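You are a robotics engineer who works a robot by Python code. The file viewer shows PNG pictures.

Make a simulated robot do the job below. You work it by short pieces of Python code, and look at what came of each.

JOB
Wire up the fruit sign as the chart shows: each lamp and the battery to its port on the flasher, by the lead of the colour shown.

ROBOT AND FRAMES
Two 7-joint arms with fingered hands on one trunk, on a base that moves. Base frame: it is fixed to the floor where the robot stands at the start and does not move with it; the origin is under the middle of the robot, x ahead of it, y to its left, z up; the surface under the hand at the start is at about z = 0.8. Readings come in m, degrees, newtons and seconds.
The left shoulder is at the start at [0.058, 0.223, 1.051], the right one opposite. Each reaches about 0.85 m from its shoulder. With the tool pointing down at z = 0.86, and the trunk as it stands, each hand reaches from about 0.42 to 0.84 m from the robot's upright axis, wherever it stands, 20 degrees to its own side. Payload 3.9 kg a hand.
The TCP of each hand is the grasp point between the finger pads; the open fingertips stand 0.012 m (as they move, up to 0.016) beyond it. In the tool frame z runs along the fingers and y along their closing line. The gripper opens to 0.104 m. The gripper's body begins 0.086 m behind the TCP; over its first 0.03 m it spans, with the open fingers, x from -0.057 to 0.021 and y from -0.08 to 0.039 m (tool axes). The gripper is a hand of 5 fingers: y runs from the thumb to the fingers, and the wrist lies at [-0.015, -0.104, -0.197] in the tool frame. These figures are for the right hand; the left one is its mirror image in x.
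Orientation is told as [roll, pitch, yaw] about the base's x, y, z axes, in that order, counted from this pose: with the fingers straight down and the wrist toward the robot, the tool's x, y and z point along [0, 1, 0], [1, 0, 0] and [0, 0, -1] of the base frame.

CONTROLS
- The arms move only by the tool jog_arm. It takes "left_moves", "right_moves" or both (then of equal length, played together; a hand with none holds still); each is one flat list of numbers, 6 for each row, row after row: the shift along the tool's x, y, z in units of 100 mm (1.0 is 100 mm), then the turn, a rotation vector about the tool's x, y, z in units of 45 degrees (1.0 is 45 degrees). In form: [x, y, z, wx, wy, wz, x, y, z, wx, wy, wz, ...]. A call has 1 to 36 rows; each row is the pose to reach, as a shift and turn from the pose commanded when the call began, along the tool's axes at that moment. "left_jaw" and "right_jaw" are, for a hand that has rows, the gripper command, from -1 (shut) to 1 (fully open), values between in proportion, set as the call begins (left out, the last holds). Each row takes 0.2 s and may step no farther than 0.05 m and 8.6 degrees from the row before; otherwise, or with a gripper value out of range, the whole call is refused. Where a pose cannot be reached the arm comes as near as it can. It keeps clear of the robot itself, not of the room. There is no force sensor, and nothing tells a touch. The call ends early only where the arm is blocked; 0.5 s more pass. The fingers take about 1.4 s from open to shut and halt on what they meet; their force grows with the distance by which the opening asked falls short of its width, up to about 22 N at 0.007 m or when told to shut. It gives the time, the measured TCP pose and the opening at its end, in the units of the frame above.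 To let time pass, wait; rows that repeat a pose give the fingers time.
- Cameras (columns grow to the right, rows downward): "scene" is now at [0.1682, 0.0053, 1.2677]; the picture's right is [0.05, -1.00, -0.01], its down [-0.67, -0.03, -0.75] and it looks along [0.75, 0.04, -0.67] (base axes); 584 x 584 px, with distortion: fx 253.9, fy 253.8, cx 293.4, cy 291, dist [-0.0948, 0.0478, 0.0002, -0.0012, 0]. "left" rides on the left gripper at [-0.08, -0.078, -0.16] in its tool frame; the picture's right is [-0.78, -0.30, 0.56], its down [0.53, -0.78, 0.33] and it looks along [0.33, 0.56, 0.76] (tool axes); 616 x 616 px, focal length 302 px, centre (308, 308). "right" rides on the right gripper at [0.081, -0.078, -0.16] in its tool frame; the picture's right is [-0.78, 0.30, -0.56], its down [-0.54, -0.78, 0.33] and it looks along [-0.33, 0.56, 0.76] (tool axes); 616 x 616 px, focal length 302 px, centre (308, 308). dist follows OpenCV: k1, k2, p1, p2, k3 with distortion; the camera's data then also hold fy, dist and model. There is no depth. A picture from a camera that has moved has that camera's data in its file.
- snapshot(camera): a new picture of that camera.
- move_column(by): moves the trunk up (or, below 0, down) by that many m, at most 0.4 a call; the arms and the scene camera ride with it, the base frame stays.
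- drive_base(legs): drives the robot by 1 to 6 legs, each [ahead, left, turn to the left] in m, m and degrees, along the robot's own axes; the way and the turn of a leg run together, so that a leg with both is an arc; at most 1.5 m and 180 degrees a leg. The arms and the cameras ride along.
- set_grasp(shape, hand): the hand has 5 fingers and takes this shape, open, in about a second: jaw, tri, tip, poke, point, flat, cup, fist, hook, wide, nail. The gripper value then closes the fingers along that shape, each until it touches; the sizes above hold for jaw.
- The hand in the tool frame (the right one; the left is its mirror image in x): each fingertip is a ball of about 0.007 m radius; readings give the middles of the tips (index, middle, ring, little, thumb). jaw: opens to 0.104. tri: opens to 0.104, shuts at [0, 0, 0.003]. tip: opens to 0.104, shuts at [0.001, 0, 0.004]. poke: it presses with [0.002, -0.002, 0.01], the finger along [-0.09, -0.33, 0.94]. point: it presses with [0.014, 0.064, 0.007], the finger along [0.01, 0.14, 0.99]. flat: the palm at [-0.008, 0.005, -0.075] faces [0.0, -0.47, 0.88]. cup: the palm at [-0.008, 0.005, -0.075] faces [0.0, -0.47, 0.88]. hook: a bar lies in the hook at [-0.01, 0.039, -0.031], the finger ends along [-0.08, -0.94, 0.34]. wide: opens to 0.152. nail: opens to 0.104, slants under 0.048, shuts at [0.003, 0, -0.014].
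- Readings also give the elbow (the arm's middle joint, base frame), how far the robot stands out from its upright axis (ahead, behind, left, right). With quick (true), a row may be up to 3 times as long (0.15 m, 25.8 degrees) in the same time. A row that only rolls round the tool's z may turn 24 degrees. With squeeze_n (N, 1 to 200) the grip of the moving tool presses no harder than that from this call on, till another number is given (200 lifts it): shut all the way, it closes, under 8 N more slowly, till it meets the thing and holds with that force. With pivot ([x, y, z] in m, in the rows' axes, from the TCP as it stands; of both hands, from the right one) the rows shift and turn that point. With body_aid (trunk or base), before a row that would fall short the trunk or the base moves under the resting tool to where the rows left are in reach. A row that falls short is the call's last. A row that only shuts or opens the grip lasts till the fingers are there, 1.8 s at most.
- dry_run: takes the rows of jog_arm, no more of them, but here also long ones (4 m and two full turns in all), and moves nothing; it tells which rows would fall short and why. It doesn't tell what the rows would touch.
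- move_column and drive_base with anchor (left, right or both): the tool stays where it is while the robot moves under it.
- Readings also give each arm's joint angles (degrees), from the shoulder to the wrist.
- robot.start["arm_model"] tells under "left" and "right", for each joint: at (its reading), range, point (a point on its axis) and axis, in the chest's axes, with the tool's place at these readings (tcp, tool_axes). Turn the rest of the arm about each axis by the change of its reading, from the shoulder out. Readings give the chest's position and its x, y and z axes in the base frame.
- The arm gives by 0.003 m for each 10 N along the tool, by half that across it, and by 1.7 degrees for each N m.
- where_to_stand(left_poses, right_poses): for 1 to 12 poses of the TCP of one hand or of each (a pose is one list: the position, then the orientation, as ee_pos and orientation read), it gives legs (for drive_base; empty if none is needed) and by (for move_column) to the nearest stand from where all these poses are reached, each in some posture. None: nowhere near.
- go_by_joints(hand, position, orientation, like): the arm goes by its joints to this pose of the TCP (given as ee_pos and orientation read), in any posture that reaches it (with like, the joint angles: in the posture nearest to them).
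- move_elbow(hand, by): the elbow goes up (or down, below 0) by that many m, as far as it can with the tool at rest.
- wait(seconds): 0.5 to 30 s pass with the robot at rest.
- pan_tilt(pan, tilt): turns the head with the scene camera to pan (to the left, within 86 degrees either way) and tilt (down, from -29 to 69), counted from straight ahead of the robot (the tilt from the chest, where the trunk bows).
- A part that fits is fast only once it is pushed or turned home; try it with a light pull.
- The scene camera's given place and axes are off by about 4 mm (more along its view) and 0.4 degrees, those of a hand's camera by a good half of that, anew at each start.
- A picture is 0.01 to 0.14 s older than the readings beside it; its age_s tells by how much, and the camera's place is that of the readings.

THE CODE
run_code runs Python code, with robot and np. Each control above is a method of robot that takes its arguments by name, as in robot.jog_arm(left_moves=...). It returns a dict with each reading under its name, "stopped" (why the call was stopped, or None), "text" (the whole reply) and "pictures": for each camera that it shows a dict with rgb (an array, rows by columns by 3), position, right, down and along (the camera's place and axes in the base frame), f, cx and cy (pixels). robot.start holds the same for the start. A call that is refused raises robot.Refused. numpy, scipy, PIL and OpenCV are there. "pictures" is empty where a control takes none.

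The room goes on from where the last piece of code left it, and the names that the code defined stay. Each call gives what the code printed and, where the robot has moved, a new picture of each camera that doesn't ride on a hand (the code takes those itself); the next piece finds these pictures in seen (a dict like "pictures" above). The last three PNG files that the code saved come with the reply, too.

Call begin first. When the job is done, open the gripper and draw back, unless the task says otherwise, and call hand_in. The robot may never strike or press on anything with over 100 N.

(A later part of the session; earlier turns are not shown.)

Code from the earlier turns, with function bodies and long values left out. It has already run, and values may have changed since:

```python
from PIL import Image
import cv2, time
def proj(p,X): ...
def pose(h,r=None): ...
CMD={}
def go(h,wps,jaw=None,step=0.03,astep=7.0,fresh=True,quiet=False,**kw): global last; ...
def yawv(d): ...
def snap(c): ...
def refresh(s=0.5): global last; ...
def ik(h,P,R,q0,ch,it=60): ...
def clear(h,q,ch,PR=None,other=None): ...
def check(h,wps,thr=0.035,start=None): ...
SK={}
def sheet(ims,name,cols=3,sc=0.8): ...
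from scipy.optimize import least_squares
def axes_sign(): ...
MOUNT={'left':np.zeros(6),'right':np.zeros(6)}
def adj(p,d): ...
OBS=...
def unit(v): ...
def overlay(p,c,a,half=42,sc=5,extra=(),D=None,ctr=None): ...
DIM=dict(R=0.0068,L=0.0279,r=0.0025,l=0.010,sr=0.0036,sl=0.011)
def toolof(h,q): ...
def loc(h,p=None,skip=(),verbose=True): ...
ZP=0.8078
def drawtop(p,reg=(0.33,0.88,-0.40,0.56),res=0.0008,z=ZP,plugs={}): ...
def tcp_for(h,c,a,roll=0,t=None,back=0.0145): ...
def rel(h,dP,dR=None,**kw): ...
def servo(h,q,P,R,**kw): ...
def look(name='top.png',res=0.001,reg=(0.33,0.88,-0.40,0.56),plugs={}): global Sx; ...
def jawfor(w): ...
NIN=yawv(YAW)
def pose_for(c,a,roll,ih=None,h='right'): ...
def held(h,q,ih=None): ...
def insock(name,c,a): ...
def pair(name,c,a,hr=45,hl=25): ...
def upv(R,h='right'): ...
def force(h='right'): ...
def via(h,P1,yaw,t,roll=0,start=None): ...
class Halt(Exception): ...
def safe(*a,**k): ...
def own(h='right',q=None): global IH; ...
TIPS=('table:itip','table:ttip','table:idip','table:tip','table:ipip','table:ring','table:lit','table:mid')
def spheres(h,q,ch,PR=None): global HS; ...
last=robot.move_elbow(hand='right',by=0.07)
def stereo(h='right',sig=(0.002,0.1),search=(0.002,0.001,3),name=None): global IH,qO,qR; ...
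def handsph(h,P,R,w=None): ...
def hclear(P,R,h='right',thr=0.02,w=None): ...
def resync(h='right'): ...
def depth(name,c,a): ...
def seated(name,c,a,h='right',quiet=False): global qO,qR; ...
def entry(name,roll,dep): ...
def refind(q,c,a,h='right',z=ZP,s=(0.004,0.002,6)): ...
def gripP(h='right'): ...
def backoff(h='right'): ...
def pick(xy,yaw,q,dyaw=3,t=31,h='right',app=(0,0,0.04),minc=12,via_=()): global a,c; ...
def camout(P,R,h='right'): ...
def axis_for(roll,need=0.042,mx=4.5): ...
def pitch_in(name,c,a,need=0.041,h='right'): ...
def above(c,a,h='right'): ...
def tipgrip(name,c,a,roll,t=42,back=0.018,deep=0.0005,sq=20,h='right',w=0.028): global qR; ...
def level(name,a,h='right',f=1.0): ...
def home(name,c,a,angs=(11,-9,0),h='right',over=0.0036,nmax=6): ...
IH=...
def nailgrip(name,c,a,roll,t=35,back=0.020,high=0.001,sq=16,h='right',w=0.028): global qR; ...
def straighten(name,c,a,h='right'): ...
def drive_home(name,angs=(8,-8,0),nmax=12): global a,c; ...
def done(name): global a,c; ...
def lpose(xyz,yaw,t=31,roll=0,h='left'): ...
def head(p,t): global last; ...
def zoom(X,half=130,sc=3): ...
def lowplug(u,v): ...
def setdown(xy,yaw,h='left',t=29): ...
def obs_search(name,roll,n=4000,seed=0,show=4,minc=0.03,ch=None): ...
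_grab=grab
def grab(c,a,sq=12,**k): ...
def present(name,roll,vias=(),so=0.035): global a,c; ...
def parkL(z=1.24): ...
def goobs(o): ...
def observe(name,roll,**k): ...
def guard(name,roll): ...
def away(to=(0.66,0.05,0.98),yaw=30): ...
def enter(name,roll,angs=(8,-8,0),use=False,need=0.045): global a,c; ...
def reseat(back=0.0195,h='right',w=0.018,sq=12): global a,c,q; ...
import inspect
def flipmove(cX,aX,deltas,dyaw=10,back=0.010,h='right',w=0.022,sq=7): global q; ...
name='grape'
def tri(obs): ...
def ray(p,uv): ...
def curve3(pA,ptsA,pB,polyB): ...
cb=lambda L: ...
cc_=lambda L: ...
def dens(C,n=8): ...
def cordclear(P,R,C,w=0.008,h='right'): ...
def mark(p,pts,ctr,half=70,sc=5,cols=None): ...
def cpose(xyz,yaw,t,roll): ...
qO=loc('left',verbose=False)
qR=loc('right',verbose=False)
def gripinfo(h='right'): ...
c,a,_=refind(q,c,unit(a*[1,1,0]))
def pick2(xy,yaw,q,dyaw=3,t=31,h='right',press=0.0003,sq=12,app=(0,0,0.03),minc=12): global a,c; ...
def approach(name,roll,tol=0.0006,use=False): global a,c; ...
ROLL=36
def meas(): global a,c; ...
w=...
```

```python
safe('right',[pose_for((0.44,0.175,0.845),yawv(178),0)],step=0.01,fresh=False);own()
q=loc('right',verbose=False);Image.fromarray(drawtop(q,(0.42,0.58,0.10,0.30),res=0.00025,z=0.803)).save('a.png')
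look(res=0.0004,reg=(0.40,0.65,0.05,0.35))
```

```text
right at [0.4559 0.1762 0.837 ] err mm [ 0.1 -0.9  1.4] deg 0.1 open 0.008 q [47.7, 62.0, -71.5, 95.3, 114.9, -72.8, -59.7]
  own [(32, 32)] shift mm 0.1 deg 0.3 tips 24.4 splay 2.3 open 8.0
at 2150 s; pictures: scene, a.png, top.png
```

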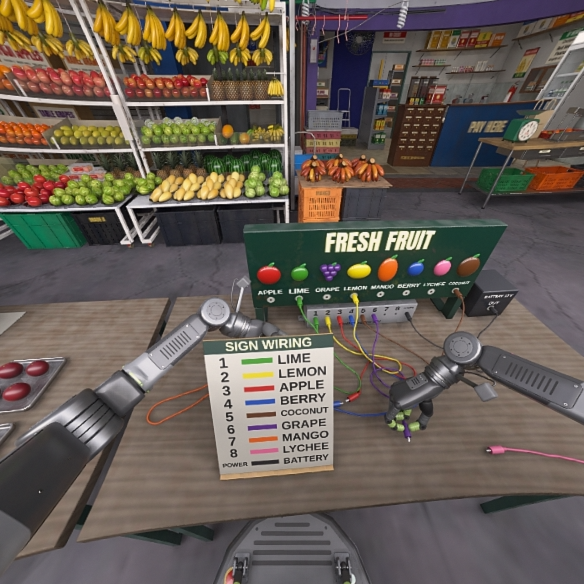

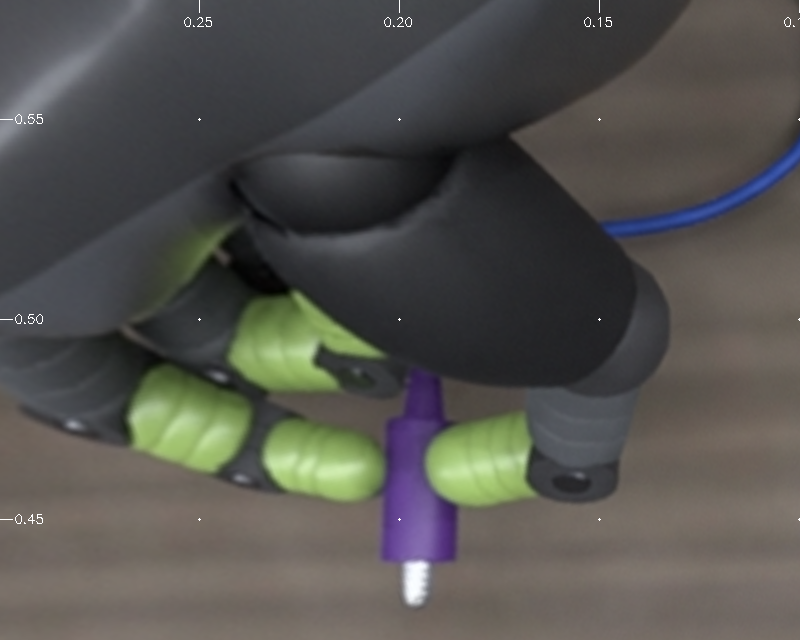

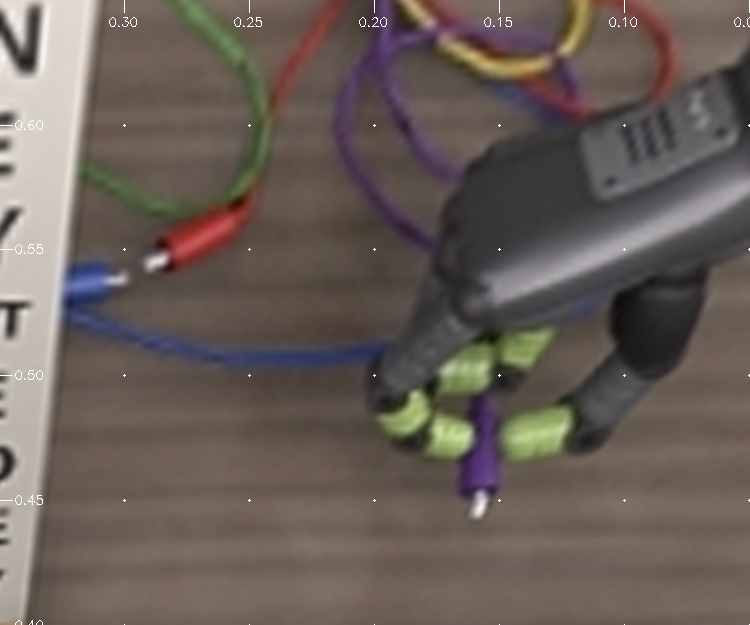

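```python
safe('right',[pose_for((0.49,0.175,0.86),yawv(180),0),pose_for((0.535,0.17,0.865),yawv(185),0)],step=0.012,fresh=False);refresh(.5);own()
q=loc('right',verbose=False);reg=(0.46,0.58,0.10,0.26);im=drawtop(q,reg,res=0.00025,z=0.803);Image.fromarray(im).save('a.png')
b=(im[...,2].astype(int)-im[...,0]>50)&(im[...,2].astype(int)-im[...,1]>35)
for y in (0.15,0.16,0.17,0.18,0.19,0.20):
    u=int((reg[3]-y)/0.00025);v=np.nonzero(b[:,u])[0]
    if len(v): print(y,reg[1]-np.median(v)*0.00025,len(v))
```

```text
right at [0.5513 0.1736 0.855 ] err mm [ 0.9 -0.4 -0.7] deg 0.4 open 0.008 q [59.0, 46.3, -72.2, 70.5, 114.4, -89.1, -68.0]
  own [(32, 32)] shift mm 0.1 deg 0.9 tips 24.4 splay 2.3 open 8.0
0.15 0.521875 16
0.16 0.5209999999999999 15
0.17 0.519625 16
0.18 0.5173749999999999 16
0.19 0.5147499999999999 15
0.2 0.512875 16
at 2152 s; pictures: scene, a.png
```

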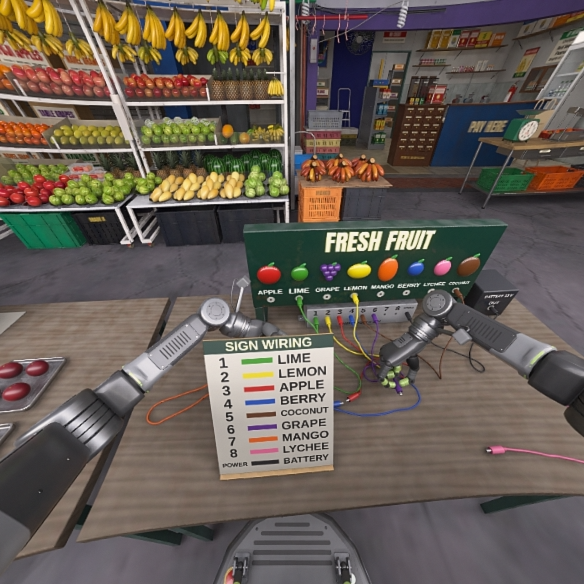

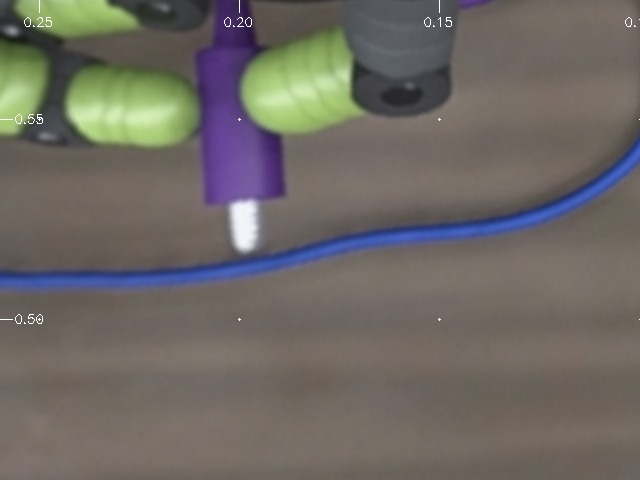

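```python
ay=yawv(191);cf=np.array([0.5196,0.170,ZP])+ay*0.0262
P,R=tcp_for('right',cf,ay,0,31,0.0183)
safe('right',[(P+[-0.012,0,0.035],R),(P+[0,0,0.018],R)],step=0.01,fresh=False,allow=TIPS)
q=loc('right',verbose=False);servo('right',q,P+[0,0,0.009],R,step=0.004,quiet=True)
q=loc('right',verbose=False);ims=[own(q=q)];print(held('right',q)[0]-cf)
servo('right',q,P+[0,0,0.0065],R,step=0.003,quiet=True)
rel('right',[0,0,0],jaw=jawfor(0.017),quiet=True);refresh(.5)
q=loc('right',verbose=False);ims.append(overlay(q,cf,ay,45,5));servo('right',q,P+[0,0,0.0015],R,step=0.003,quiet=True)
q=loc('right',verbose=False);ims.append(overlay(q,cf,ay,45,5));print((toolof('right',q)[0]-P)*1e3)
sheet(ims,'a.png',3,0.9)
```

```text
clearance {'table:itip': 16, 'table:palm': 34}
right at [0.5072 0.1675 0.8124] err mm [0.5 0.  0.7] deg 0.5 open 0.0085 q [54.3, 44.9, -74.2, 69.5, 112.4, -92.2, -72.9]
  own [(29, 28)] shift mm 0.7 deg 4.5 tips 24.0 splay 0.9 open 8.5
[-0.0012 -0.0024  0.0034]
[ 0.1054 -0.5089  2.0121]
at 2159 s; pictures: scene, a.png
```

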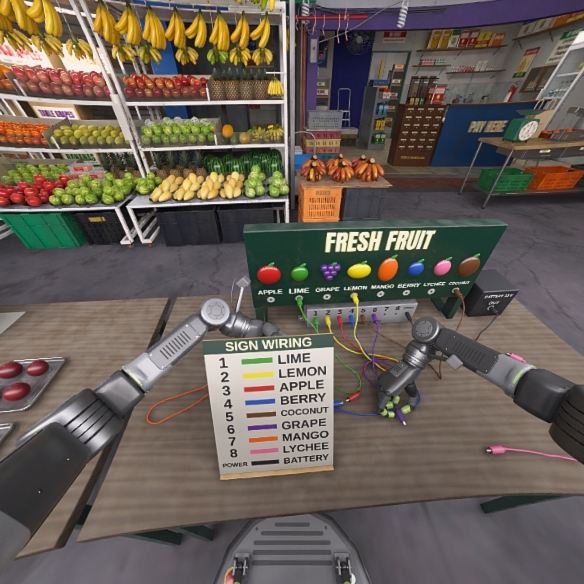

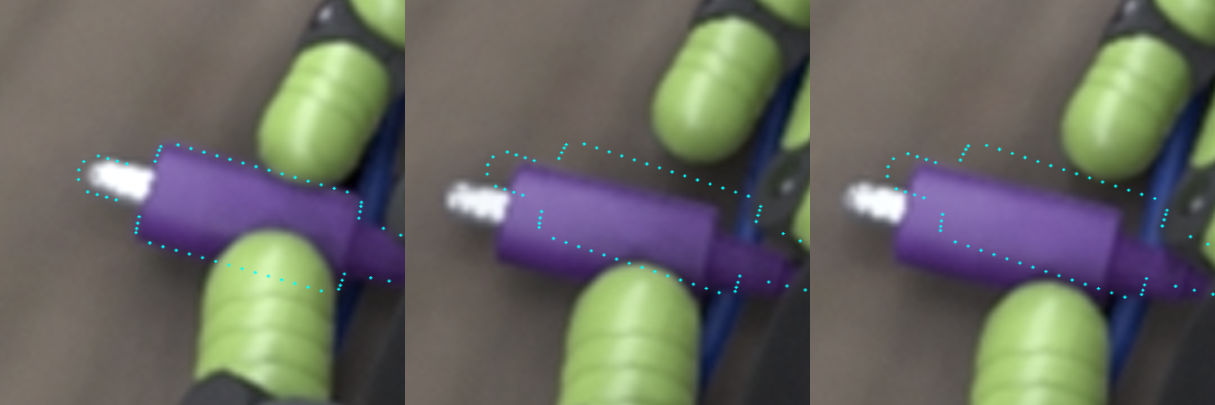

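```python
c,a,i=refind(q,cf+ay*0.005,ay)
ims=_grab(c,a,sq=8,press=0.0003,t=31,dyaw=3,back=0.019)
for i in range(2): rel('right',[0,0,0.007],step=0.007,quiet=True)
ims.append(own());sheet(ims,'p.png',4,0.8);print(gripinfo(),IH[0])
```

```text
plug [0.4899 0.1588 0.8078] 195.6 [(38, 35)] n 0
  plug [0.49   0.1588 0.8078] 195.8 [(38, 34)] n 0
  plug [0.4907 0.1581 0.8078] 196.5 [(37, 28)] n 0
  tool err before closing [0.1 2.  1.1]
  refit [0.4907 0.1558 0.8078] 199.6 [(34, 33)] (array([ 0.0204, -0.0022, -0.003 ]), array([ 0.8596, -0.0065,  0.5109]))
  tool err closed [1.1 1.5 1.1] tips 24.4 splay -0.7 open 7.2
  own [(33, 32)] shift mm 0.5 deg 1.7 tips 24.4 splay -0.7 open 6.6
back 20.3 above 1.1 open 6.6 [ 0.0201 -0.003  -0.0028]
at 2165 s; pictures: scene, p.png
```

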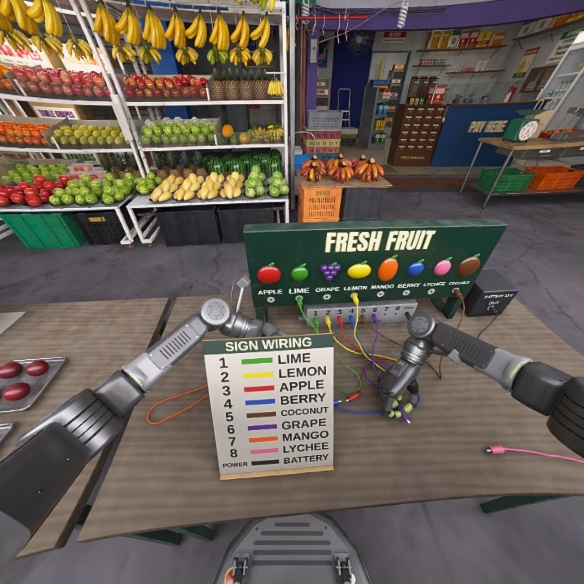

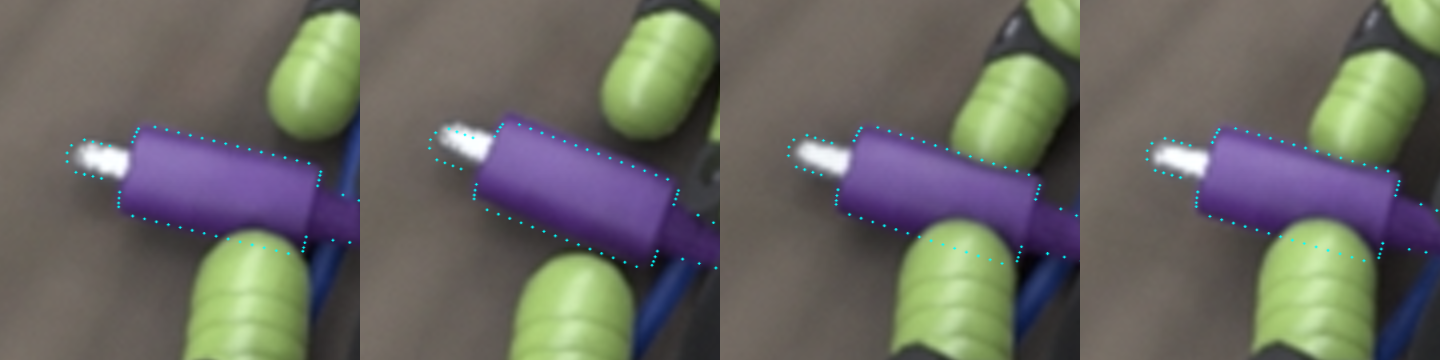

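```python
w=[pose_for((0.49,0.17,0.865),yawv(180),0),pose_for((0.51,0.19,0.90),yawv(140),0),pose_for((0.55,0.215,0.92),yawv(105),0),pose_for((0.60,0.25,0.935),yawv(70),10),pose_for((0.665,0.29,0.945),yawv(40),28)]
safe('right',w,step=0.02,astep=7,fresh=False);im=own();print(gripinfo())
present(name,ROLL,[pose_for((0.71,0.315,0.945),yawv(18),36),pose_for((0.74,0.323,0.94),yawv(8),36)]);print(gripinfo(),above(c,a))
```

```text
clearance {'table:itip': 25}
right at [0.6521 0.2829 0.9347] err mm [1.7 0.1 2.2] deg 0.3 open 0.0065 q [56.7, 45.9, -63.4, 110.9, 49.0, -80.3, 126.7]
  own [(34, 33)] shift mm 0.6 deg 1.4 tips 24.3 splay 0.3 open 6.5
back 20.9 above 1.1 open 6.5
  clearance {'chart:wrist': 29, 'in_lemon:ipip': 26}
right at [0.7487 0.3273 0.9264] err mm [ 0.8 -1.2  0.2] deg 0.4 open 0.0065 q [60.1, 24.6, -61.7, 86.7, 40.3, -89.1, 155.1]
  own [(34, 32)] shift mm 0.2 deg 1.1 tips 24.3 splay 0.3 open 6.5
  stereo [(35, 34), (38, 36)] (5, 2) moved [ 0.2  0.  -0.1] deg 2.3 t 29.0 [ 0.0202 -0.0034 -0.0022] tips 24.3 splay 0.3 open 6.5
tip: gap 24.0 right 0.3 up 2.5 mm; axis right -0.7 up 2.2 deg
back 21.0 above 2.0 open 6.5 0.002032666013324671
at 2174 s; pictures: scene, b.png
```

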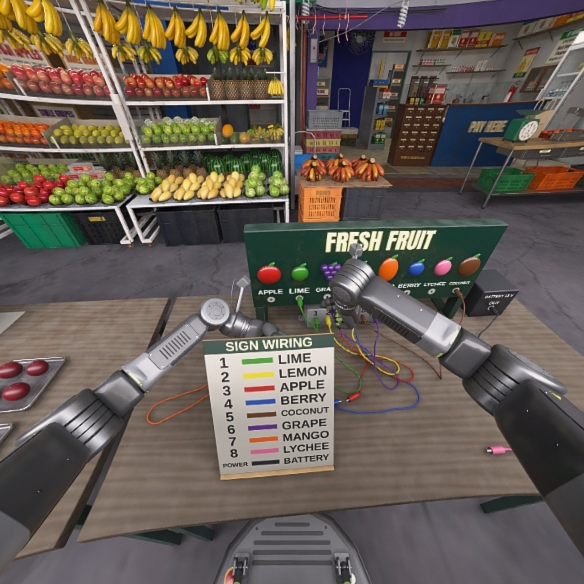

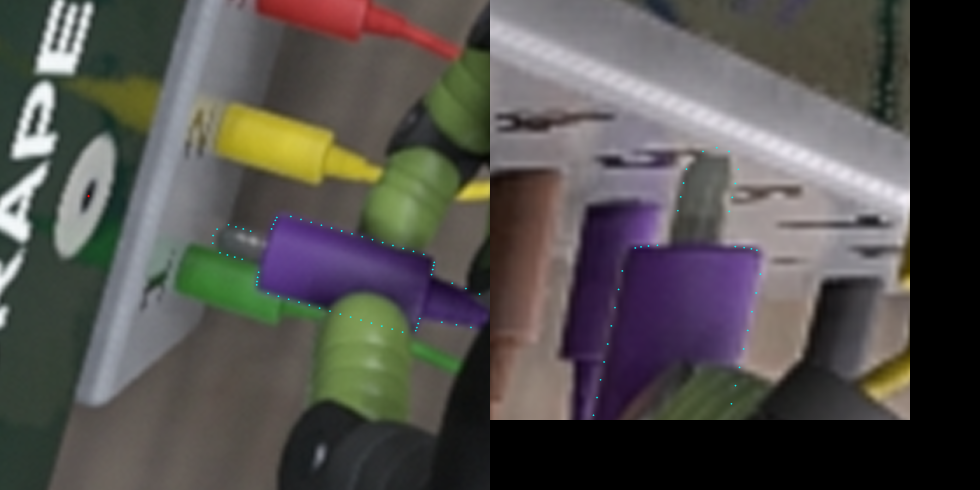

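```python
def pin_in(name,roll,use=False,need=0.045):
    global c,a
    guard(name,roll)
    ok=approach(name,roll,use=use);ims=pair(name,c,a,40,22)
    if not ok: sheet(ims,'a.png',2,0.8);raise Halt('not aligned')
    gap=-depth(name,c,a)
    resync();rel('right',NIN*(gap+0.0028),step=0.002,quiet=True);refresh(.5)
    c,a=stereo(search=None,name=name);print(insock(name,c,a),force(),gripinfo())
    sheet(ims+pair(name,c,a,40,22),'b.png',4,0.5)
    if depth(name,c,a)<0.0013: raise Halt('pin not in')
    for k in range(2):
        pitch_in(name,c,a,need=need);c,a=seated(name,c,a)
        gp,P,R=gripP()
        if depth(name,c,a)<0.0013: raise Halt('pin came out')
        if above(c,a)>0.004: raise Halt('grip creeping')
        if abs((c-a*0.02-SK[name])@upv(R))<0.001 and camout(P,R)-(0.0065-depth(name,c,a))>need-0.004: break
pin_in(name,ROLL,need=0.040)
```

```text
entry clearance {'in_lemon:ipip': 14, 'in_lemon:iprox': 15}
  stereo [(35, 32), (37, 28)] (5, 2) moved [-0.1  0.1  0. ] deg 0.3 t 29.2 [ 0.0201 -0.0035 -0.0022] tips 24.3 splay 0.3 open 6.5
   tip: gap 9.1 right -1.4 up -0.1 mm; axis right 1.9 up 3.8 deg back 21.0 above 2.0 open 6.5
  stereo [(33, 32), (23, 16)] (3, 0) moved [ 0.3  0.2 -1.1] deg 2.0 t 27.4 [ 0.0198 -0.003  -0.0011] tips 24.3 splay 0.3 open 6.5
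   tip: gap 3.9 right -0.2 up -0.7 mm; axis right 2.4 up 5.8 deg back 21.1 above 3.8 open 6.5
Traceback (most recent call last):
  File "code296", line 17, in <module>
    pin_in(name,ROLL,need=0.040)
    ~~~~~~^^^^^^^^^^^^^^^^^^^^^^
  File "code296", line 4, in pin_in
    ok=approach(name,roll,use=use);ims=pair(name,c,a,40,22)
  File "code287", line 7, in approach
    if above(c,a)>0.0036 or last['right_opening']<0.0052: raise Halt('grip creeping')
                                                          ^^^^^^^^^^^^^^^^^^^^^^^^^^^
Halt: grip creeping
at 2177 s; pictures: scene
```

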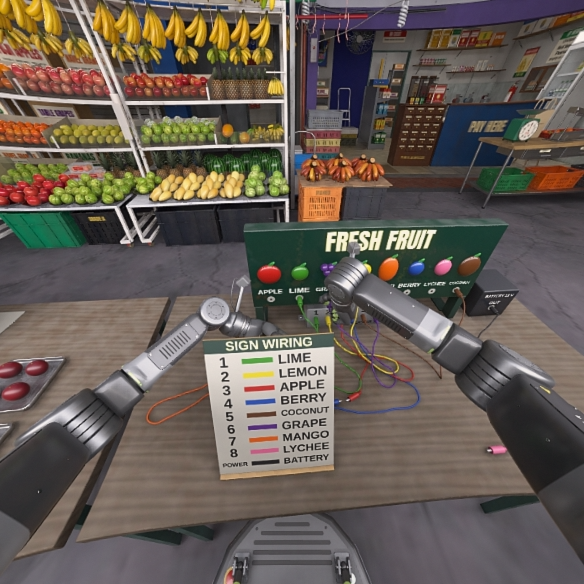

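```python
c,a=stereo(search=None);print(insock(name,c,a),gripinfo(),qO['d'])
c,a=stereo(search=None);print(insock(name,c,a),gripinfo(),qO['d'])
sheet(pair(name,c,a,40,30),'a.png',2,0.8)
```

```text
stereo [(35, 35), (32, 23)] (4, 2) moved [-0.3 -0.3  1.3] deg 1.7 t 28.9 [ 0.0202 -0.0035 -0.0023] tips 24.3 splay 0.3 open 6.5
tip: gap 4.1 right 0.0 up 0.3 mm; axis right 1.9 up 4.2 deg back 21.0 above 2.0 open 6.5 [ 0.0005  0.0014 -0.0006 -0.0009  0.0004  0.0029]
  stereo [(35, 35), (31, 22)] (4, 2) moved [-0. -0. -0.] deg 0.1 t 29.0 [ 0.0202 -0.0035 -0.0023] tips 24.3 splay 0.3 open 6.5
tip: gap 4.1 right 0.1 up 0.3 mm; axis right 2.0 up 4.1 deg back 21.0 above 2.0 open 6.5 [ 0.0006  0.0014 -0.0006 -0.001   0.0004  0.0029]
at 2177 s; pictures: a.png
```

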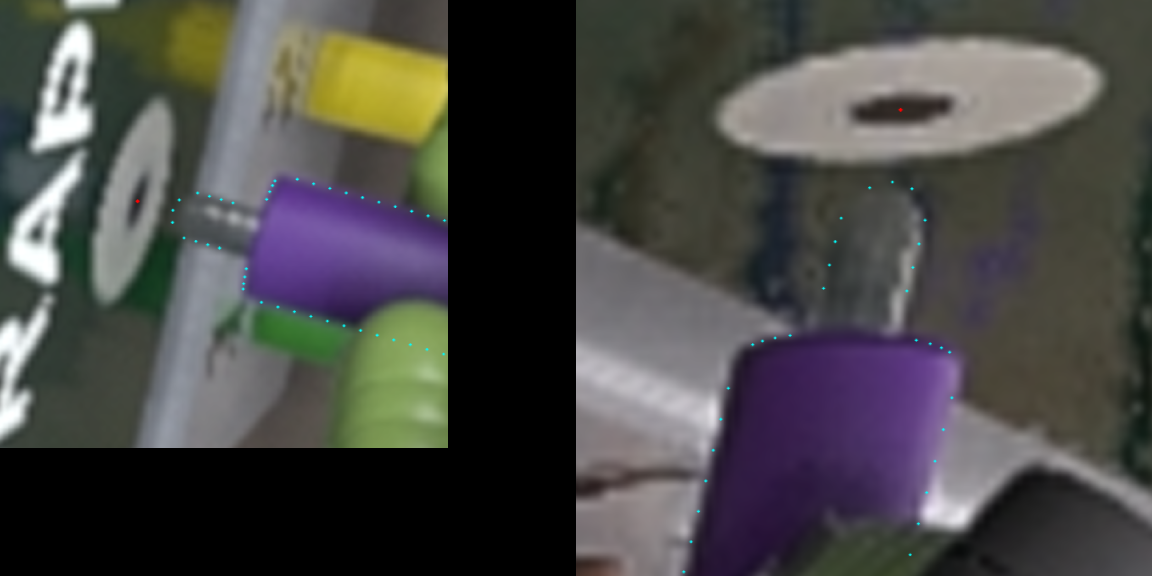

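```python
_loc0=loc
REF={}
def setref(h,q):
    g=cv2.cvtColor(q['rgb'],cv2.COLOR_RGB2GRAY);n,r,u=axes_sign()
    pts=cv2.goodFeaturesToTrack(g,400,0.03,5)[:,0];X=[];U=[]
    for uv in pts:
        d=ray(q,uv)
        if d@n<0.05: continue
        for o,lo,hi,r0,r1 in ((SK['grape'],0.008,0.03,-0.19,0.44),(SK['p1'],0.008,0.028,-0.01,0.32)):
            x=q['position']+d*((o-q['position'])@n/(d@n));e=x-o
            if lo<e@u<hi and r0<e@r<r1 and 8<min(uv) and max(uv)<608: X.append(x);U.append(uv);break
    REF[h]=dict(g=g,X=np.array(X),U=np.array(U,np.float32),pos=q['position'],al=q['along']);print('  ref',h,len(X))
def loc(h,p=None,skip=(),verbose=True):
    p=p or snap(h);rf=REF.get(h)
    if rf and len(rf['X'])>=8 and np.linalg.norm(p['position']-rf['pos'])<0.007 and p['along']@rf['al']>0.9995:
        g=cv2.cvtColor(p['rgb'],cv2.COLOR_RGB2GRAY)
        U2,st,er=cv2.calcOpticalFlowPyrLK(rf['g'],g,rf['U'][:,None].copy(),None,winSize=(13,13),maxLevel=2);ok=(st[:,0]>0)&(er[:,0]<12)
        if ok.sum()>=8:
            q0=adj(p,MOUNT[h]);X=rf['X'][ok];U=U2[ok,0];d=np.zeros(6)
            for it in range(2):
                d=least_squares(lambda d:np.r_[((proj(adj(q0,d),X)-U)/0.3).ravel(),d[:3]/0.001,d[3:]/0.0015],d,loss='soft_l1',x_scale=.001).x
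                e=np.linalg.norm(proj(adj(q0,d),X)-U,axis=1);gd=e<0.6
                if gd.sum()<6: break
                X,U=X[gd],U[gd]
            else:
                q=adj(q0,d);q['n']=100+len(X);q['d']=d
                if verbose: print('  loc',h,'tracked',len(X),np.round(d[:3]*1000,1),np.round(np.degrees(d[3:]),2))
                return q
    return _loc0(h,p,skip,verbose)
setref('left',qO)
c,a=stereo(search=None,name=name);print(insock(name,c,a),gripinfo(),qO['d'])
def push_pin(name,need):
    global c,a
    gap=-depth(name,c,a)
    resync();rel('right',NIN*(gap+0.0028),step=0.002,quiet=True);refresh(.5)
    c,a=stereo(search=None,name=name);print(insock(name,c,a),force(),gripinfo())
    sheet(pair(name,c,a,40,22),'b.png',2,0.7)
    if depth(name,c,a)<0.0013: raise Halt('pin not in')
    for k in range(2):
        pitch_in(name,c,a,need=need);c,a=seated(name,c,a)
        gp,P,R=gripP()
        if depth(name,c,a)<0.0013: raise Halt('pin came out')
        if above(c,a)>0.004: raise Halt('grip creeping')
        if abs((c-a*0.02-SK[name])@upv(R))<0.001 and camout(P,R)-(0.0065-depth(name,c,a))>need-0.004: break
n,r,u=axes_sign();d=c+a*DIM['l']-SK[name]
if np.hypot(d@r,d@u)<0.0007 and qO['n']>100: push_pin(name,0.040)
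```

```text
ref left 57
  stereo [(35, 35), (31, 23)] (3, 157) moved [-0.   0.   0.1] deg 0.2 t 28.9 [ 0.0202 -0.0036 -0.0023] tips 24.3 splay 0.3 open 6.5
tip: gap 4.2 right -0.0 up 0.3 mm; axis right 1.9 up 4.2 deg back 21.0 above 2.0 open 6.5 [ 0.0006  0.0014 -0.0006 -0.001   0.0004  0.0028]
  stereo [(34, 33), (34, 27)] (1, 143) moved [-0.6  0.6 -0. ] deg 1.2 t 29.5 [ 0.0195 -0.0041 -0.0023] tips 22.6 splay 0.9 open 6.6
tip: gap -1.8 right -0.2 up 0.5 mm; axis right 0.7 up 4.4 deg cmd-actual mm: fwd 0.4 up -0.5 side -0.5 | N fwd 1 up -2 side -3 back 20.8 above 1.5 open 6.6
   pitch_in: shift 1.8, +0.9 deg
   depth 1.9 axis r -1.4 u 2.8 [(33, 32), (36, 25)] grip back 20.0 above 1.6 tips 23.9 splay 1.2 open 7.0 cmd-actual mm: fwd 0.3 up -0.0 side -1.0
at 2180 s; pictures: scene, b.png
```

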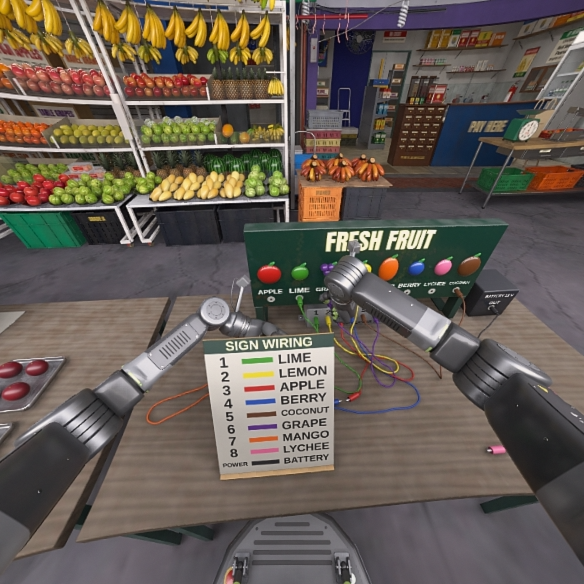

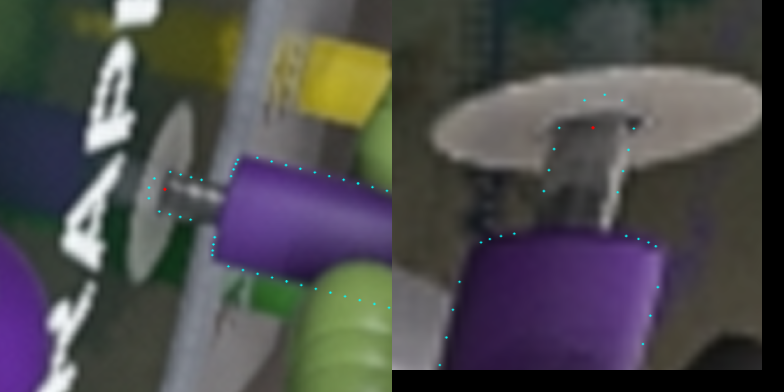

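```python
rel('right',[0,0,0],squeeze_n=10,quiet=True)
drive_home(name,(6,-7,0));print(hclear(*toolof('right',qR)))
```

```text
depth 3.7 axis r -3.3 u 0.3 [(35, 30), (35, 29)] grip back 19.5 above 1.7 tips 22.6 splay 1.3 open 6.1 cmd-actual mm: fwd 0.4 up -1.2 side -1.5 
   depth 4.8 axis r -1.2 u 4.5 [(34, 32), (32, 30)] grip back 19.5 above 2.6 tips 23.8 splay 2.7 open 6.2 cmd-actual mm: fwd 1.5 up -1.0 side -0.2 
   depth 5.8 axis r -2.6 u 2.2 [(33, 31), (34, 27)] grip back 18.8 above 1.5 tips 23.4 splay 3.5 open 6.2 cmd-actual mm: fwd 1.6 up -0.7 side -0.7 
   depth 7.9 axis r -2.6 u 2.2 [(27, 22), (35, 31)] grip back 19.9 above 2.6 tips 23.4 splay 3.5 open 6.4 cmd-actual mm: fwd 1.9 up -0.5 side -0.8 
   depth 7.0 axis r -2.7 u 1.0 [(34, 28), (38, 35)] grip back 17.9 above 2.0 tips 23.4 splay 3.5 open 6.2 cmd-actual mm: fwd 1.9 up -0.3 side -0.1 
   depth 7.9 axis r -2.4 u 1.4 [(32, 30), (38, 33)] grip back 17.3 above 2.3 tips 23.4 splay 3.5 open 6.1 cmd-actual mm: fwd 1.9 up -0.6 side -0.3 
   depth 8.7 axis r -3.1 u 1.5 [(28, 28), (36, 29)] grip back 17.7 above 2.7 tips 23.1 splay 4.9 open 5.8 cmd-actual mm: fwd 1.8 up -1.1 side 0.3 
   depth 9.6 axis r -2.8 u 2.5 [(28, 28), (36, 24)] grip back 17.3 above 2.8 tips 23.1 splay 4.9 open 5.9 cmd-actual mm: fwd 1.8 up -1.1 side -0.5 
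   depth 9.5 axis r -1.3 u 1.3 [(30, 19), (35, 29)] grip back 16.3 above 1.9 tips 23.1 splay 2.9 open 6.1 cmd-actual mm: fwd 3.0 up 0.6 side 1.1 
   depth 10.5 axis r -1.5 u 1.1 [(30, 29), (38, 32)] grip back 15.6 above 2.4 tips 23.3 splay 3.2 open 6.1 cmd-actual mm: fwd 1.8 up -0.3 side -1.7 
   depth 10.3 axis r -0.7 u 1.1 [(22, 21), (37, 31)] grip back 16.7 above 3.3 tips 23.3 splay 4.4 open 6.4 cmd-actual mm: fwd 3.6 up -1.1 side 0.2 
{'sign:itip': 8, 'sign:tip': 8, 'lamps:tmcp': 14, 'in_lemon:iprox': 10, 'in_lemon:ipip': 10}
at 2219 s; pictures: scene
```

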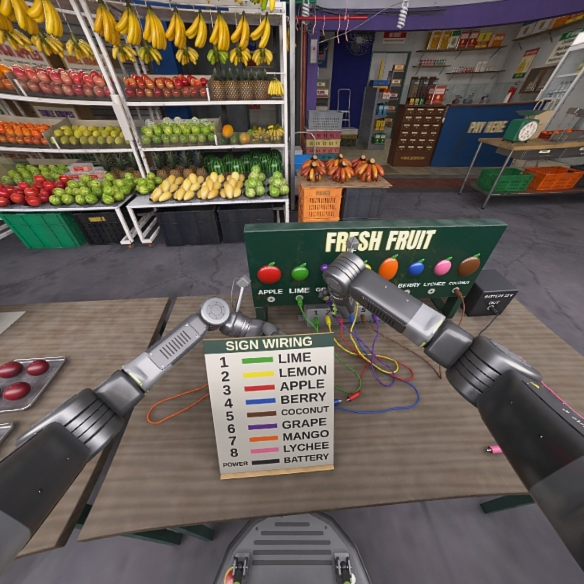

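```python
done(name)
```

```text
depth 10.3 axis r -1.4 u 1.5 [(27, 23), (50, 39)] grip back 17.7 above 19.4 tips 41.7 splay -0.2 open 26.5 cmd-actual mm: fwd -0.3 up -0.3 side 0.3
at 2222 s; pictures: scene, a.png
```

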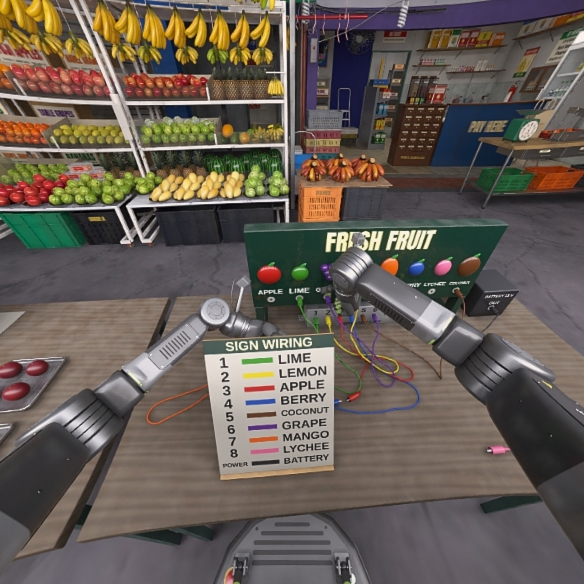

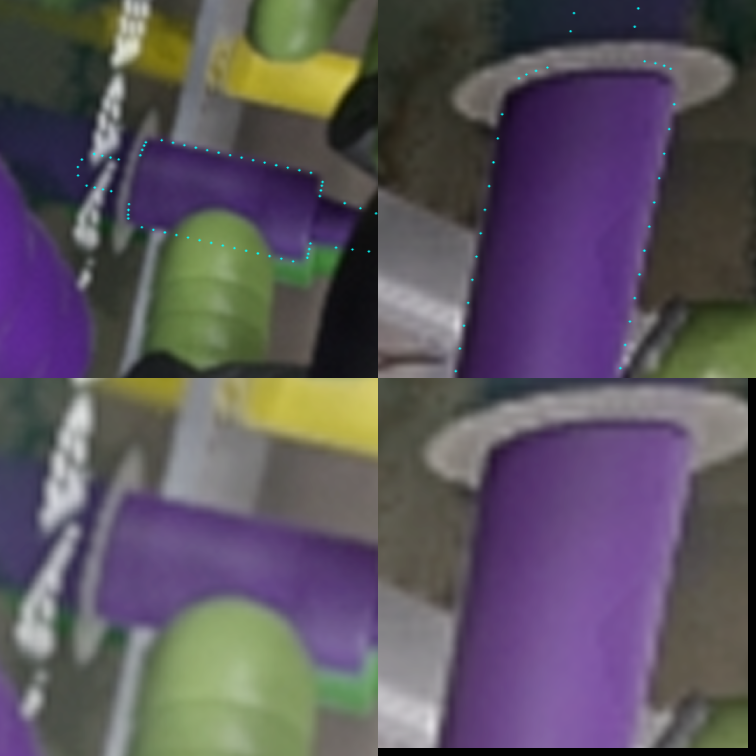

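```python
away((0.64,0.15,1.02),50)
IHn=(np.array([0.0203,-0.003,-0.003]),unit(np.array([np.cos(np.radians(30)),0,np.sin(np.radians(30))])))
IH=IHn
for ro in (30,38,46,54,62,70,78,86,94,102): 
    P,R=entry('apple',ro,0.0104);X,r,n=handsph('right',P,R);print(ro,hclear(P,R,thr=0.03))
print({k:(np.round(v[0],3),np.round(v[1],3)) if isinstance(v,tuple) else v for k,v in OBS.items() if k.startswith(('chart','strut'))})
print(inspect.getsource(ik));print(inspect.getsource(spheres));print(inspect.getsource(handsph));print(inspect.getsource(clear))
```

```text
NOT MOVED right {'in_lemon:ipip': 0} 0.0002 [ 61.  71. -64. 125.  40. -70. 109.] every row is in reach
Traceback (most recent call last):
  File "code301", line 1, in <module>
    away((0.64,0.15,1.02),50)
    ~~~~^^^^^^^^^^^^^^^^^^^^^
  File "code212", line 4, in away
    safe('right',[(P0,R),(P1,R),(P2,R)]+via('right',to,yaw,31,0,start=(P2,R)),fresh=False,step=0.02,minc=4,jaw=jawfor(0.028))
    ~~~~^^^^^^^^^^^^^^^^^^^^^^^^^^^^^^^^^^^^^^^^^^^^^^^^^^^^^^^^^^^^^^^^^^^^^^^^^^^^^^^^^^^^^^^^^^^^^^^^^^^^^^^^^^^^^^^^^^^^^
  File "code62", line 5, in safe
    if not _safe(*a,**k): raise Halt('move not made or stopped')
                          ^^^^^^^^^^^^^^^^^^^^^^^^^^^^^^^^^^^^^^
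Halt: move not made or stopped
at 2222 s; pictures: scene
```

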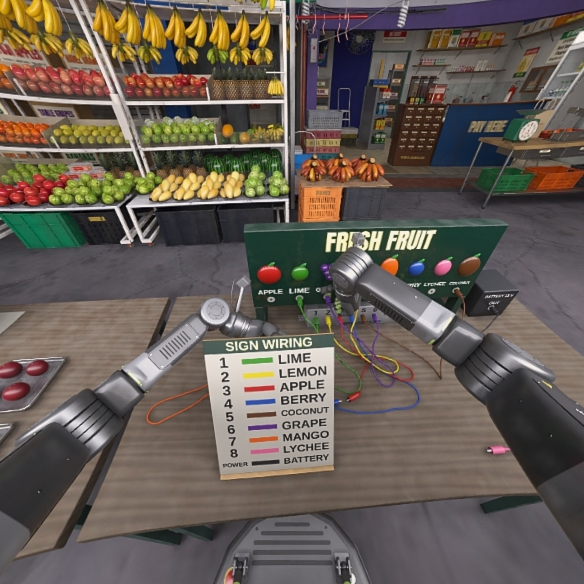

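```python
def upout(to=None,yaw=40):
    P,R=CMD['right'];n,r,u=axes_sign()
    w=[(P-n*0.004+u*0.012,R),(P-n*0.018+u*0.03,R),(P-n*0.04+u*0.055+r*0.02,R)]
    if to is not None: w+=via('right',to,yaw,31,0,start=w[-1])
    safe('right',w,fresh=False,step=0.015,minc=2,jaw=jawfor(0.028))
upout((0.64,0.15,1.02),50)
IHn=(np.array([0.0203,-0.003,-0.003]),unit(np.array([np.cos(np.radians(30)),0,np.sin(np.radians(30))])))
IH=IHn
for ro in (30,38,46,54,62,70,78,86,94,102): 
    P,R=entry('apple',ro,0.0104);print(ro,hclear(P,R,thr=0.03))
print({k:v for k,v in OBS.items() if k.startswith(('chart','strut'))})
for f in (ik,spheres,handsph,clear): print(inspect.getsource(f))
```

```text
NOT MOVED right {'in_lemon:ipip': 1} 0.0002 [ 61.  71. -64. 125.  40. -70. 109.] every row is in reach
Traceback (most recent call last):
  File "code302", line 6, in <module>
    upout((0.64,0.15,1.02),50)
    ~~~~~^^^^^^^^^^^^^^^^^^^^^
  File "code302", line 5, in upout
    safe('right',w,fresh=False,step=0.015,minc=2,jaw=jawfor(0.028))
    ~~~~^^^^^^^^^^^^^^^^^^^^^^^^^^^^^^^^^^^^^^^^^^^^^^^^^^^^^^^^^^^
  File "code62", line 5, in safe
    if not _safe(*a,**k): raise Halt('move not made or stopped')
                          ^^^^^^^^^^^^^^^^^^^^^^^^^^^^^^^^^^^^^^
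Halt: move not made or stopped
at 2222 s; pictures: scene
```

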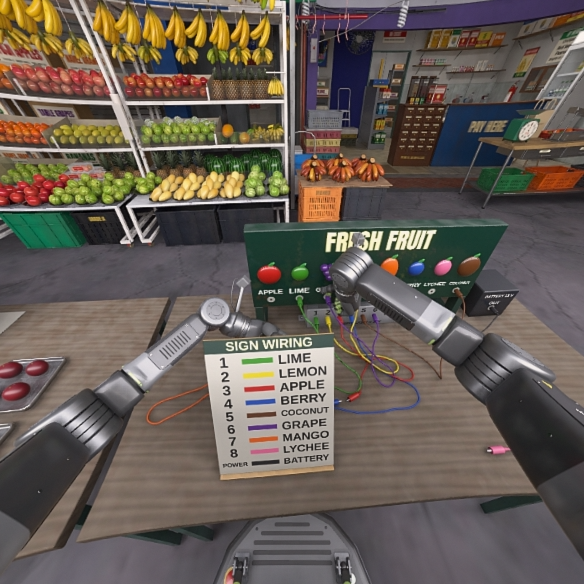

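```python
P,R=CMD['right'];n,r,u=axes_sign();print(hclear(*toolof('right',qR)),hclear(*pose('right')))
for dl in ([-0.008,-0.004,0.002],[-0.02,-0.006,0.004],[-0.035,-0.004,0.015],[-0.055,0.01,0.035]):
    print(dl,hclear(P+n*dl[0]+r*dl[1]+u*dl[2],R))
```

```text
{'sign:tip': 9, 'sign:ttip': 9, 'lamps:tmcp': 10, 'lamps:tip': 12, 'in_lemon:ipip': -3, 'in_lemon:iprox': 7, 'in_grape:ttip': 14, 'in_grape:mid': 15} {'sign:tip': 10, 'sign:ttip': 10, 'lamps:tmcp': 11, 'lamps:tip': 13, 'in_lemon:ipip': -6, 'in_lemon:iprox': 4, 'in_grape:ttip': 12, 'in_grape:mid': 17}
[-0.008, -0.004, 0.002] {'sign:tip': 18, 'sign:ttip': 18, 'lamps:tip': 18, 'lamps:tmcp': 19, 'in_lemon:ipip': 2, 'in_lemon:iprox': 13, 'in_grape:itip': 12, 'in_grape:mid': 14}
[-0.02, -0.006, 0.004] {'in_lemon:ipip': 11, 'in_grape:itip': 10, 'in_grape:ttip': 18}
[-0.035, -0.004, 0.015] {}
[-0.055, 0.01, 0.035] {}
at 2222 s; pictures: none, as the robot has not moved
```

```python
w=[(P+n*dl[0]+r*dl[1]+u*dl[2],R) for dl in ([-0.008,-0.004,0.002],[-0.02,-0.006,0.004],[-0.035,-0.004,0.015],[-0.06,0.01,0.035])]
print(check('right',w)[0])
go('right',w,fresh=False,step=0.008);refresh(.5)
def survey(names,fn='a.png',half=32,sc=6):
    ims=[]
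    for nm in names:
        try:
            c_,a_=seated(nm,SK[nm]+NIN*(0.0103-DIM['l']),NIN.copy(),quiet=True);n,r,u=axes_sign()
            print(nm,'%.1f r %.1f u %.1f'%(depth(nm,c_,a_)*1e3,np.degrees(a_@r),np.degrees(a_@u)),qR['n'],qO['n'])
            ims+=[overlay(qR,c_,a_,half,sc),overlay(qO,c_,a_,half,sc)]
        except Exception as e: print(nm,e)
    sheet(ims,fn,4,0.8)
survey(['lemon','grape','p1','p2','p3','p4'])
```

```text
{'sign:tip': 18, 'sign:cam': 25, 'lamps:tip': 18, 'in_lemon:ipip': 2, 'in_grape:itip': 10}
right at [0.7298 0.3053 0.9738] err mm [ 0.9 -1.2 -1.4] deg 0.2 open 0.0262 q [62.0, 29.6, -59.9, 96.7, 42.1, -95.2, 161.1]
lemon 10.2 r 0.2 u 1.6 5 131
grape 10.2 r -1.4 u 1.4 5 131
p1 10.6 r 0.8 u -0.4 5 132
p2 10.4 r -0.2 u 1.3 5 116
p3 10.5 r -0.3 u 0.0 5 131
p4 10.3 r -0.5 u 1.1 5 126
at 2225 s; pictures: scene, a.png
```

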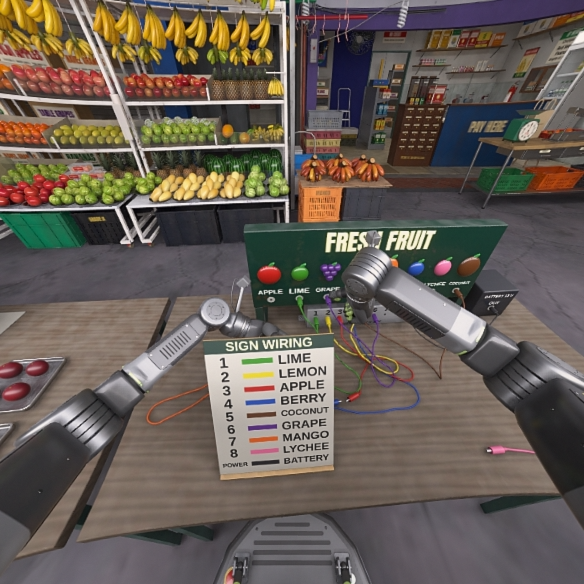

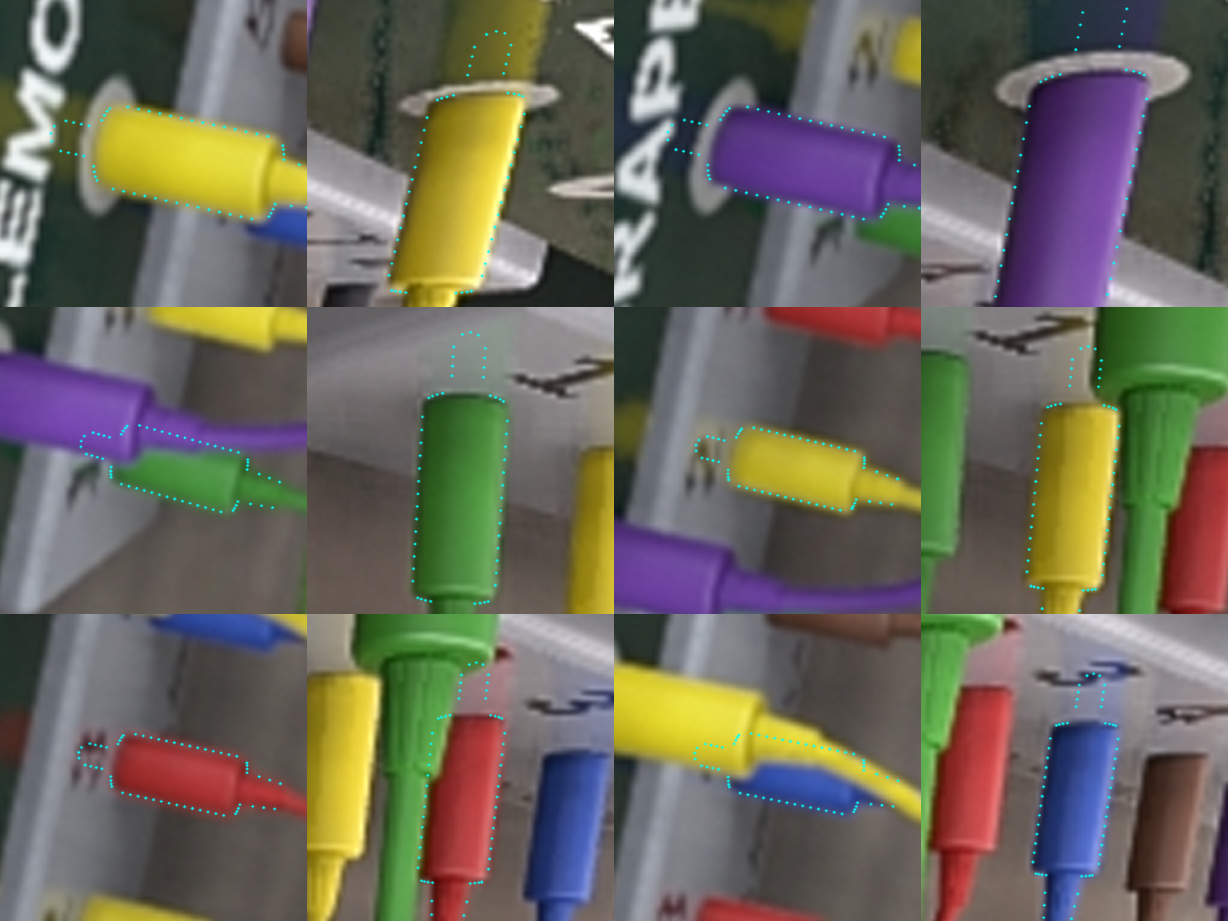

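```python
safe('right',via('right',(0.64,0.15,1.02),50,31,0),step=0.02,minc=12)
IHn=(np.array([0.0203,-0.003,-0.003]),unit(np.array([np.cos(np.radians(30)),0,np.sin(np.radians(30))])))
IH=IHn
for ro in (30,38,46,54,62,70,78,86,94,102): 
    P,R=entry('apple',ro,0.0104);print(ro,hclear(P,R,thr=0.03))
print({k:v for k,v in OBS.items() if k.startswith(('chart','strut'))})
```

```text
right at [0.639  0.1482 1.0218] err mm [-1.  -1.8  1.8] deg 0.3 open 0.0262 q [60.9, 70.5, -63.3, 125.5, 40.3, -70.5, 108.8]
30 {'sign:itip': 12, 'sign:ttip': 14, 'lamps:tmcp': 21, 'lamps:tbase': 26, 'legL:ttip': 24, 'legL:itip': 27, 'in_lime:ipip': 5, 'in_lime:iprox': 11}
38 {'sign:itip': 12, 'sign:ttip': 14, 'lamps:tmcp': 19, 'lamps:tbase': 27, 'legL:itip': 25, 'legL:ttip': 26, 'in_lime:ipip': 10, 'in_lime:imcp': 10}
46 {'sign:itip': 12, 'sign:ttip': 14, 'lamps:tmcp': 18, 'lamps:tip': 24, 'legL:itip': 23, 'legL:ttip': 28, 'in_lime:imcp': 4, 'in_lime:iprox': 10}
54 {'sign:itip': 12, 'sign:ttip': 14, 'lamps:tmcp': 17, 'lamps:tip': 20, 'legL:itip': 21, 'legL:ttip': 29, 'in_lime:imcp': 2, 'in_lime:iprox': 13}
62 {'sign:itip': 12, 'sign:ttip': 14, 'lamps:tip': 17, 'lamps:tmcp': 18, 'legL:itip': 19, 'legL:ttip': 30, 'in_lime:imcp': 1, 'in_lime:palm': 16}
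70 {'sign:itip': 12, 'sign:ttip': 14, 'lamps:tip': 14, 'lamps:tmcp': 20, 'legL:itip': 17, 'legL:idip': 28, 'in_lime:imcp': 3, 'in_lime:palm': 15}
78 {'sign:itip': 12, 'sign:ttip': 14, 'lamps:cam': 8, 'lamps:tip': 13, 'legL:itip': 15, 'legL:idip': 23, 'in_lime:imcp': 9, 'in_lime:palm': 15}
86 {'sign:itip': 12, 'sign:ttip': 14, 'lamps:cam': 5, 'legL:itip': 13, 'legL:idip': 19, 'in_lime:palm': 16, 'in_lime:imcp': 16}
94 {'sign:itip': 12, 'sign:ttip': 14, 'lamps:cam': 11, 'legL:itip': 12, 'legL:idip': 16, 'in_lime:tbase': 13, 'in_lime:palm2': 15}
102 {'sign:itip': 12, 'sign:ttip': 14, 'lamps:tip': 17, 'lamps:cam': 21, 'legL:itip': 11, 'legL:idip': 14, 'in_lime:tbase': 8, 'in_lime:palm2': 12, 'in_grape:cam': 24}
{'chart': (array([0.466 , 0.465 , 0.9385]), array([0.005, 0.124, 0.156]), array([[ 0.8551, -0.0698,  0.5138],
       [ 0.0598,  0.9976,  0.0359],
       [-0.515 ,  0.    ,  0.8572]])), 'strut': (array([0.55 , 0.391, 0.92 ]), array([0.01 , 0.009, 0.122]), array([[ 0.9976, -0.0698,  0.    ],
       [ 0.0698,  0.9976,  0.    ],
       [ 0.    ,  0.    ,  1.    ]])), 'strut2': (array([0.539, 0.548, 0.92 ]), array([0.01 , 0.009, 0.122]), array([[ 0.9976, -0.0698,  0.    ],
       [ 0.0698,  0.9976,  0.    ],
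       [ 0.    ,  0.    ,  1.    ]]))}
at 2229 s; pictures: scene
```

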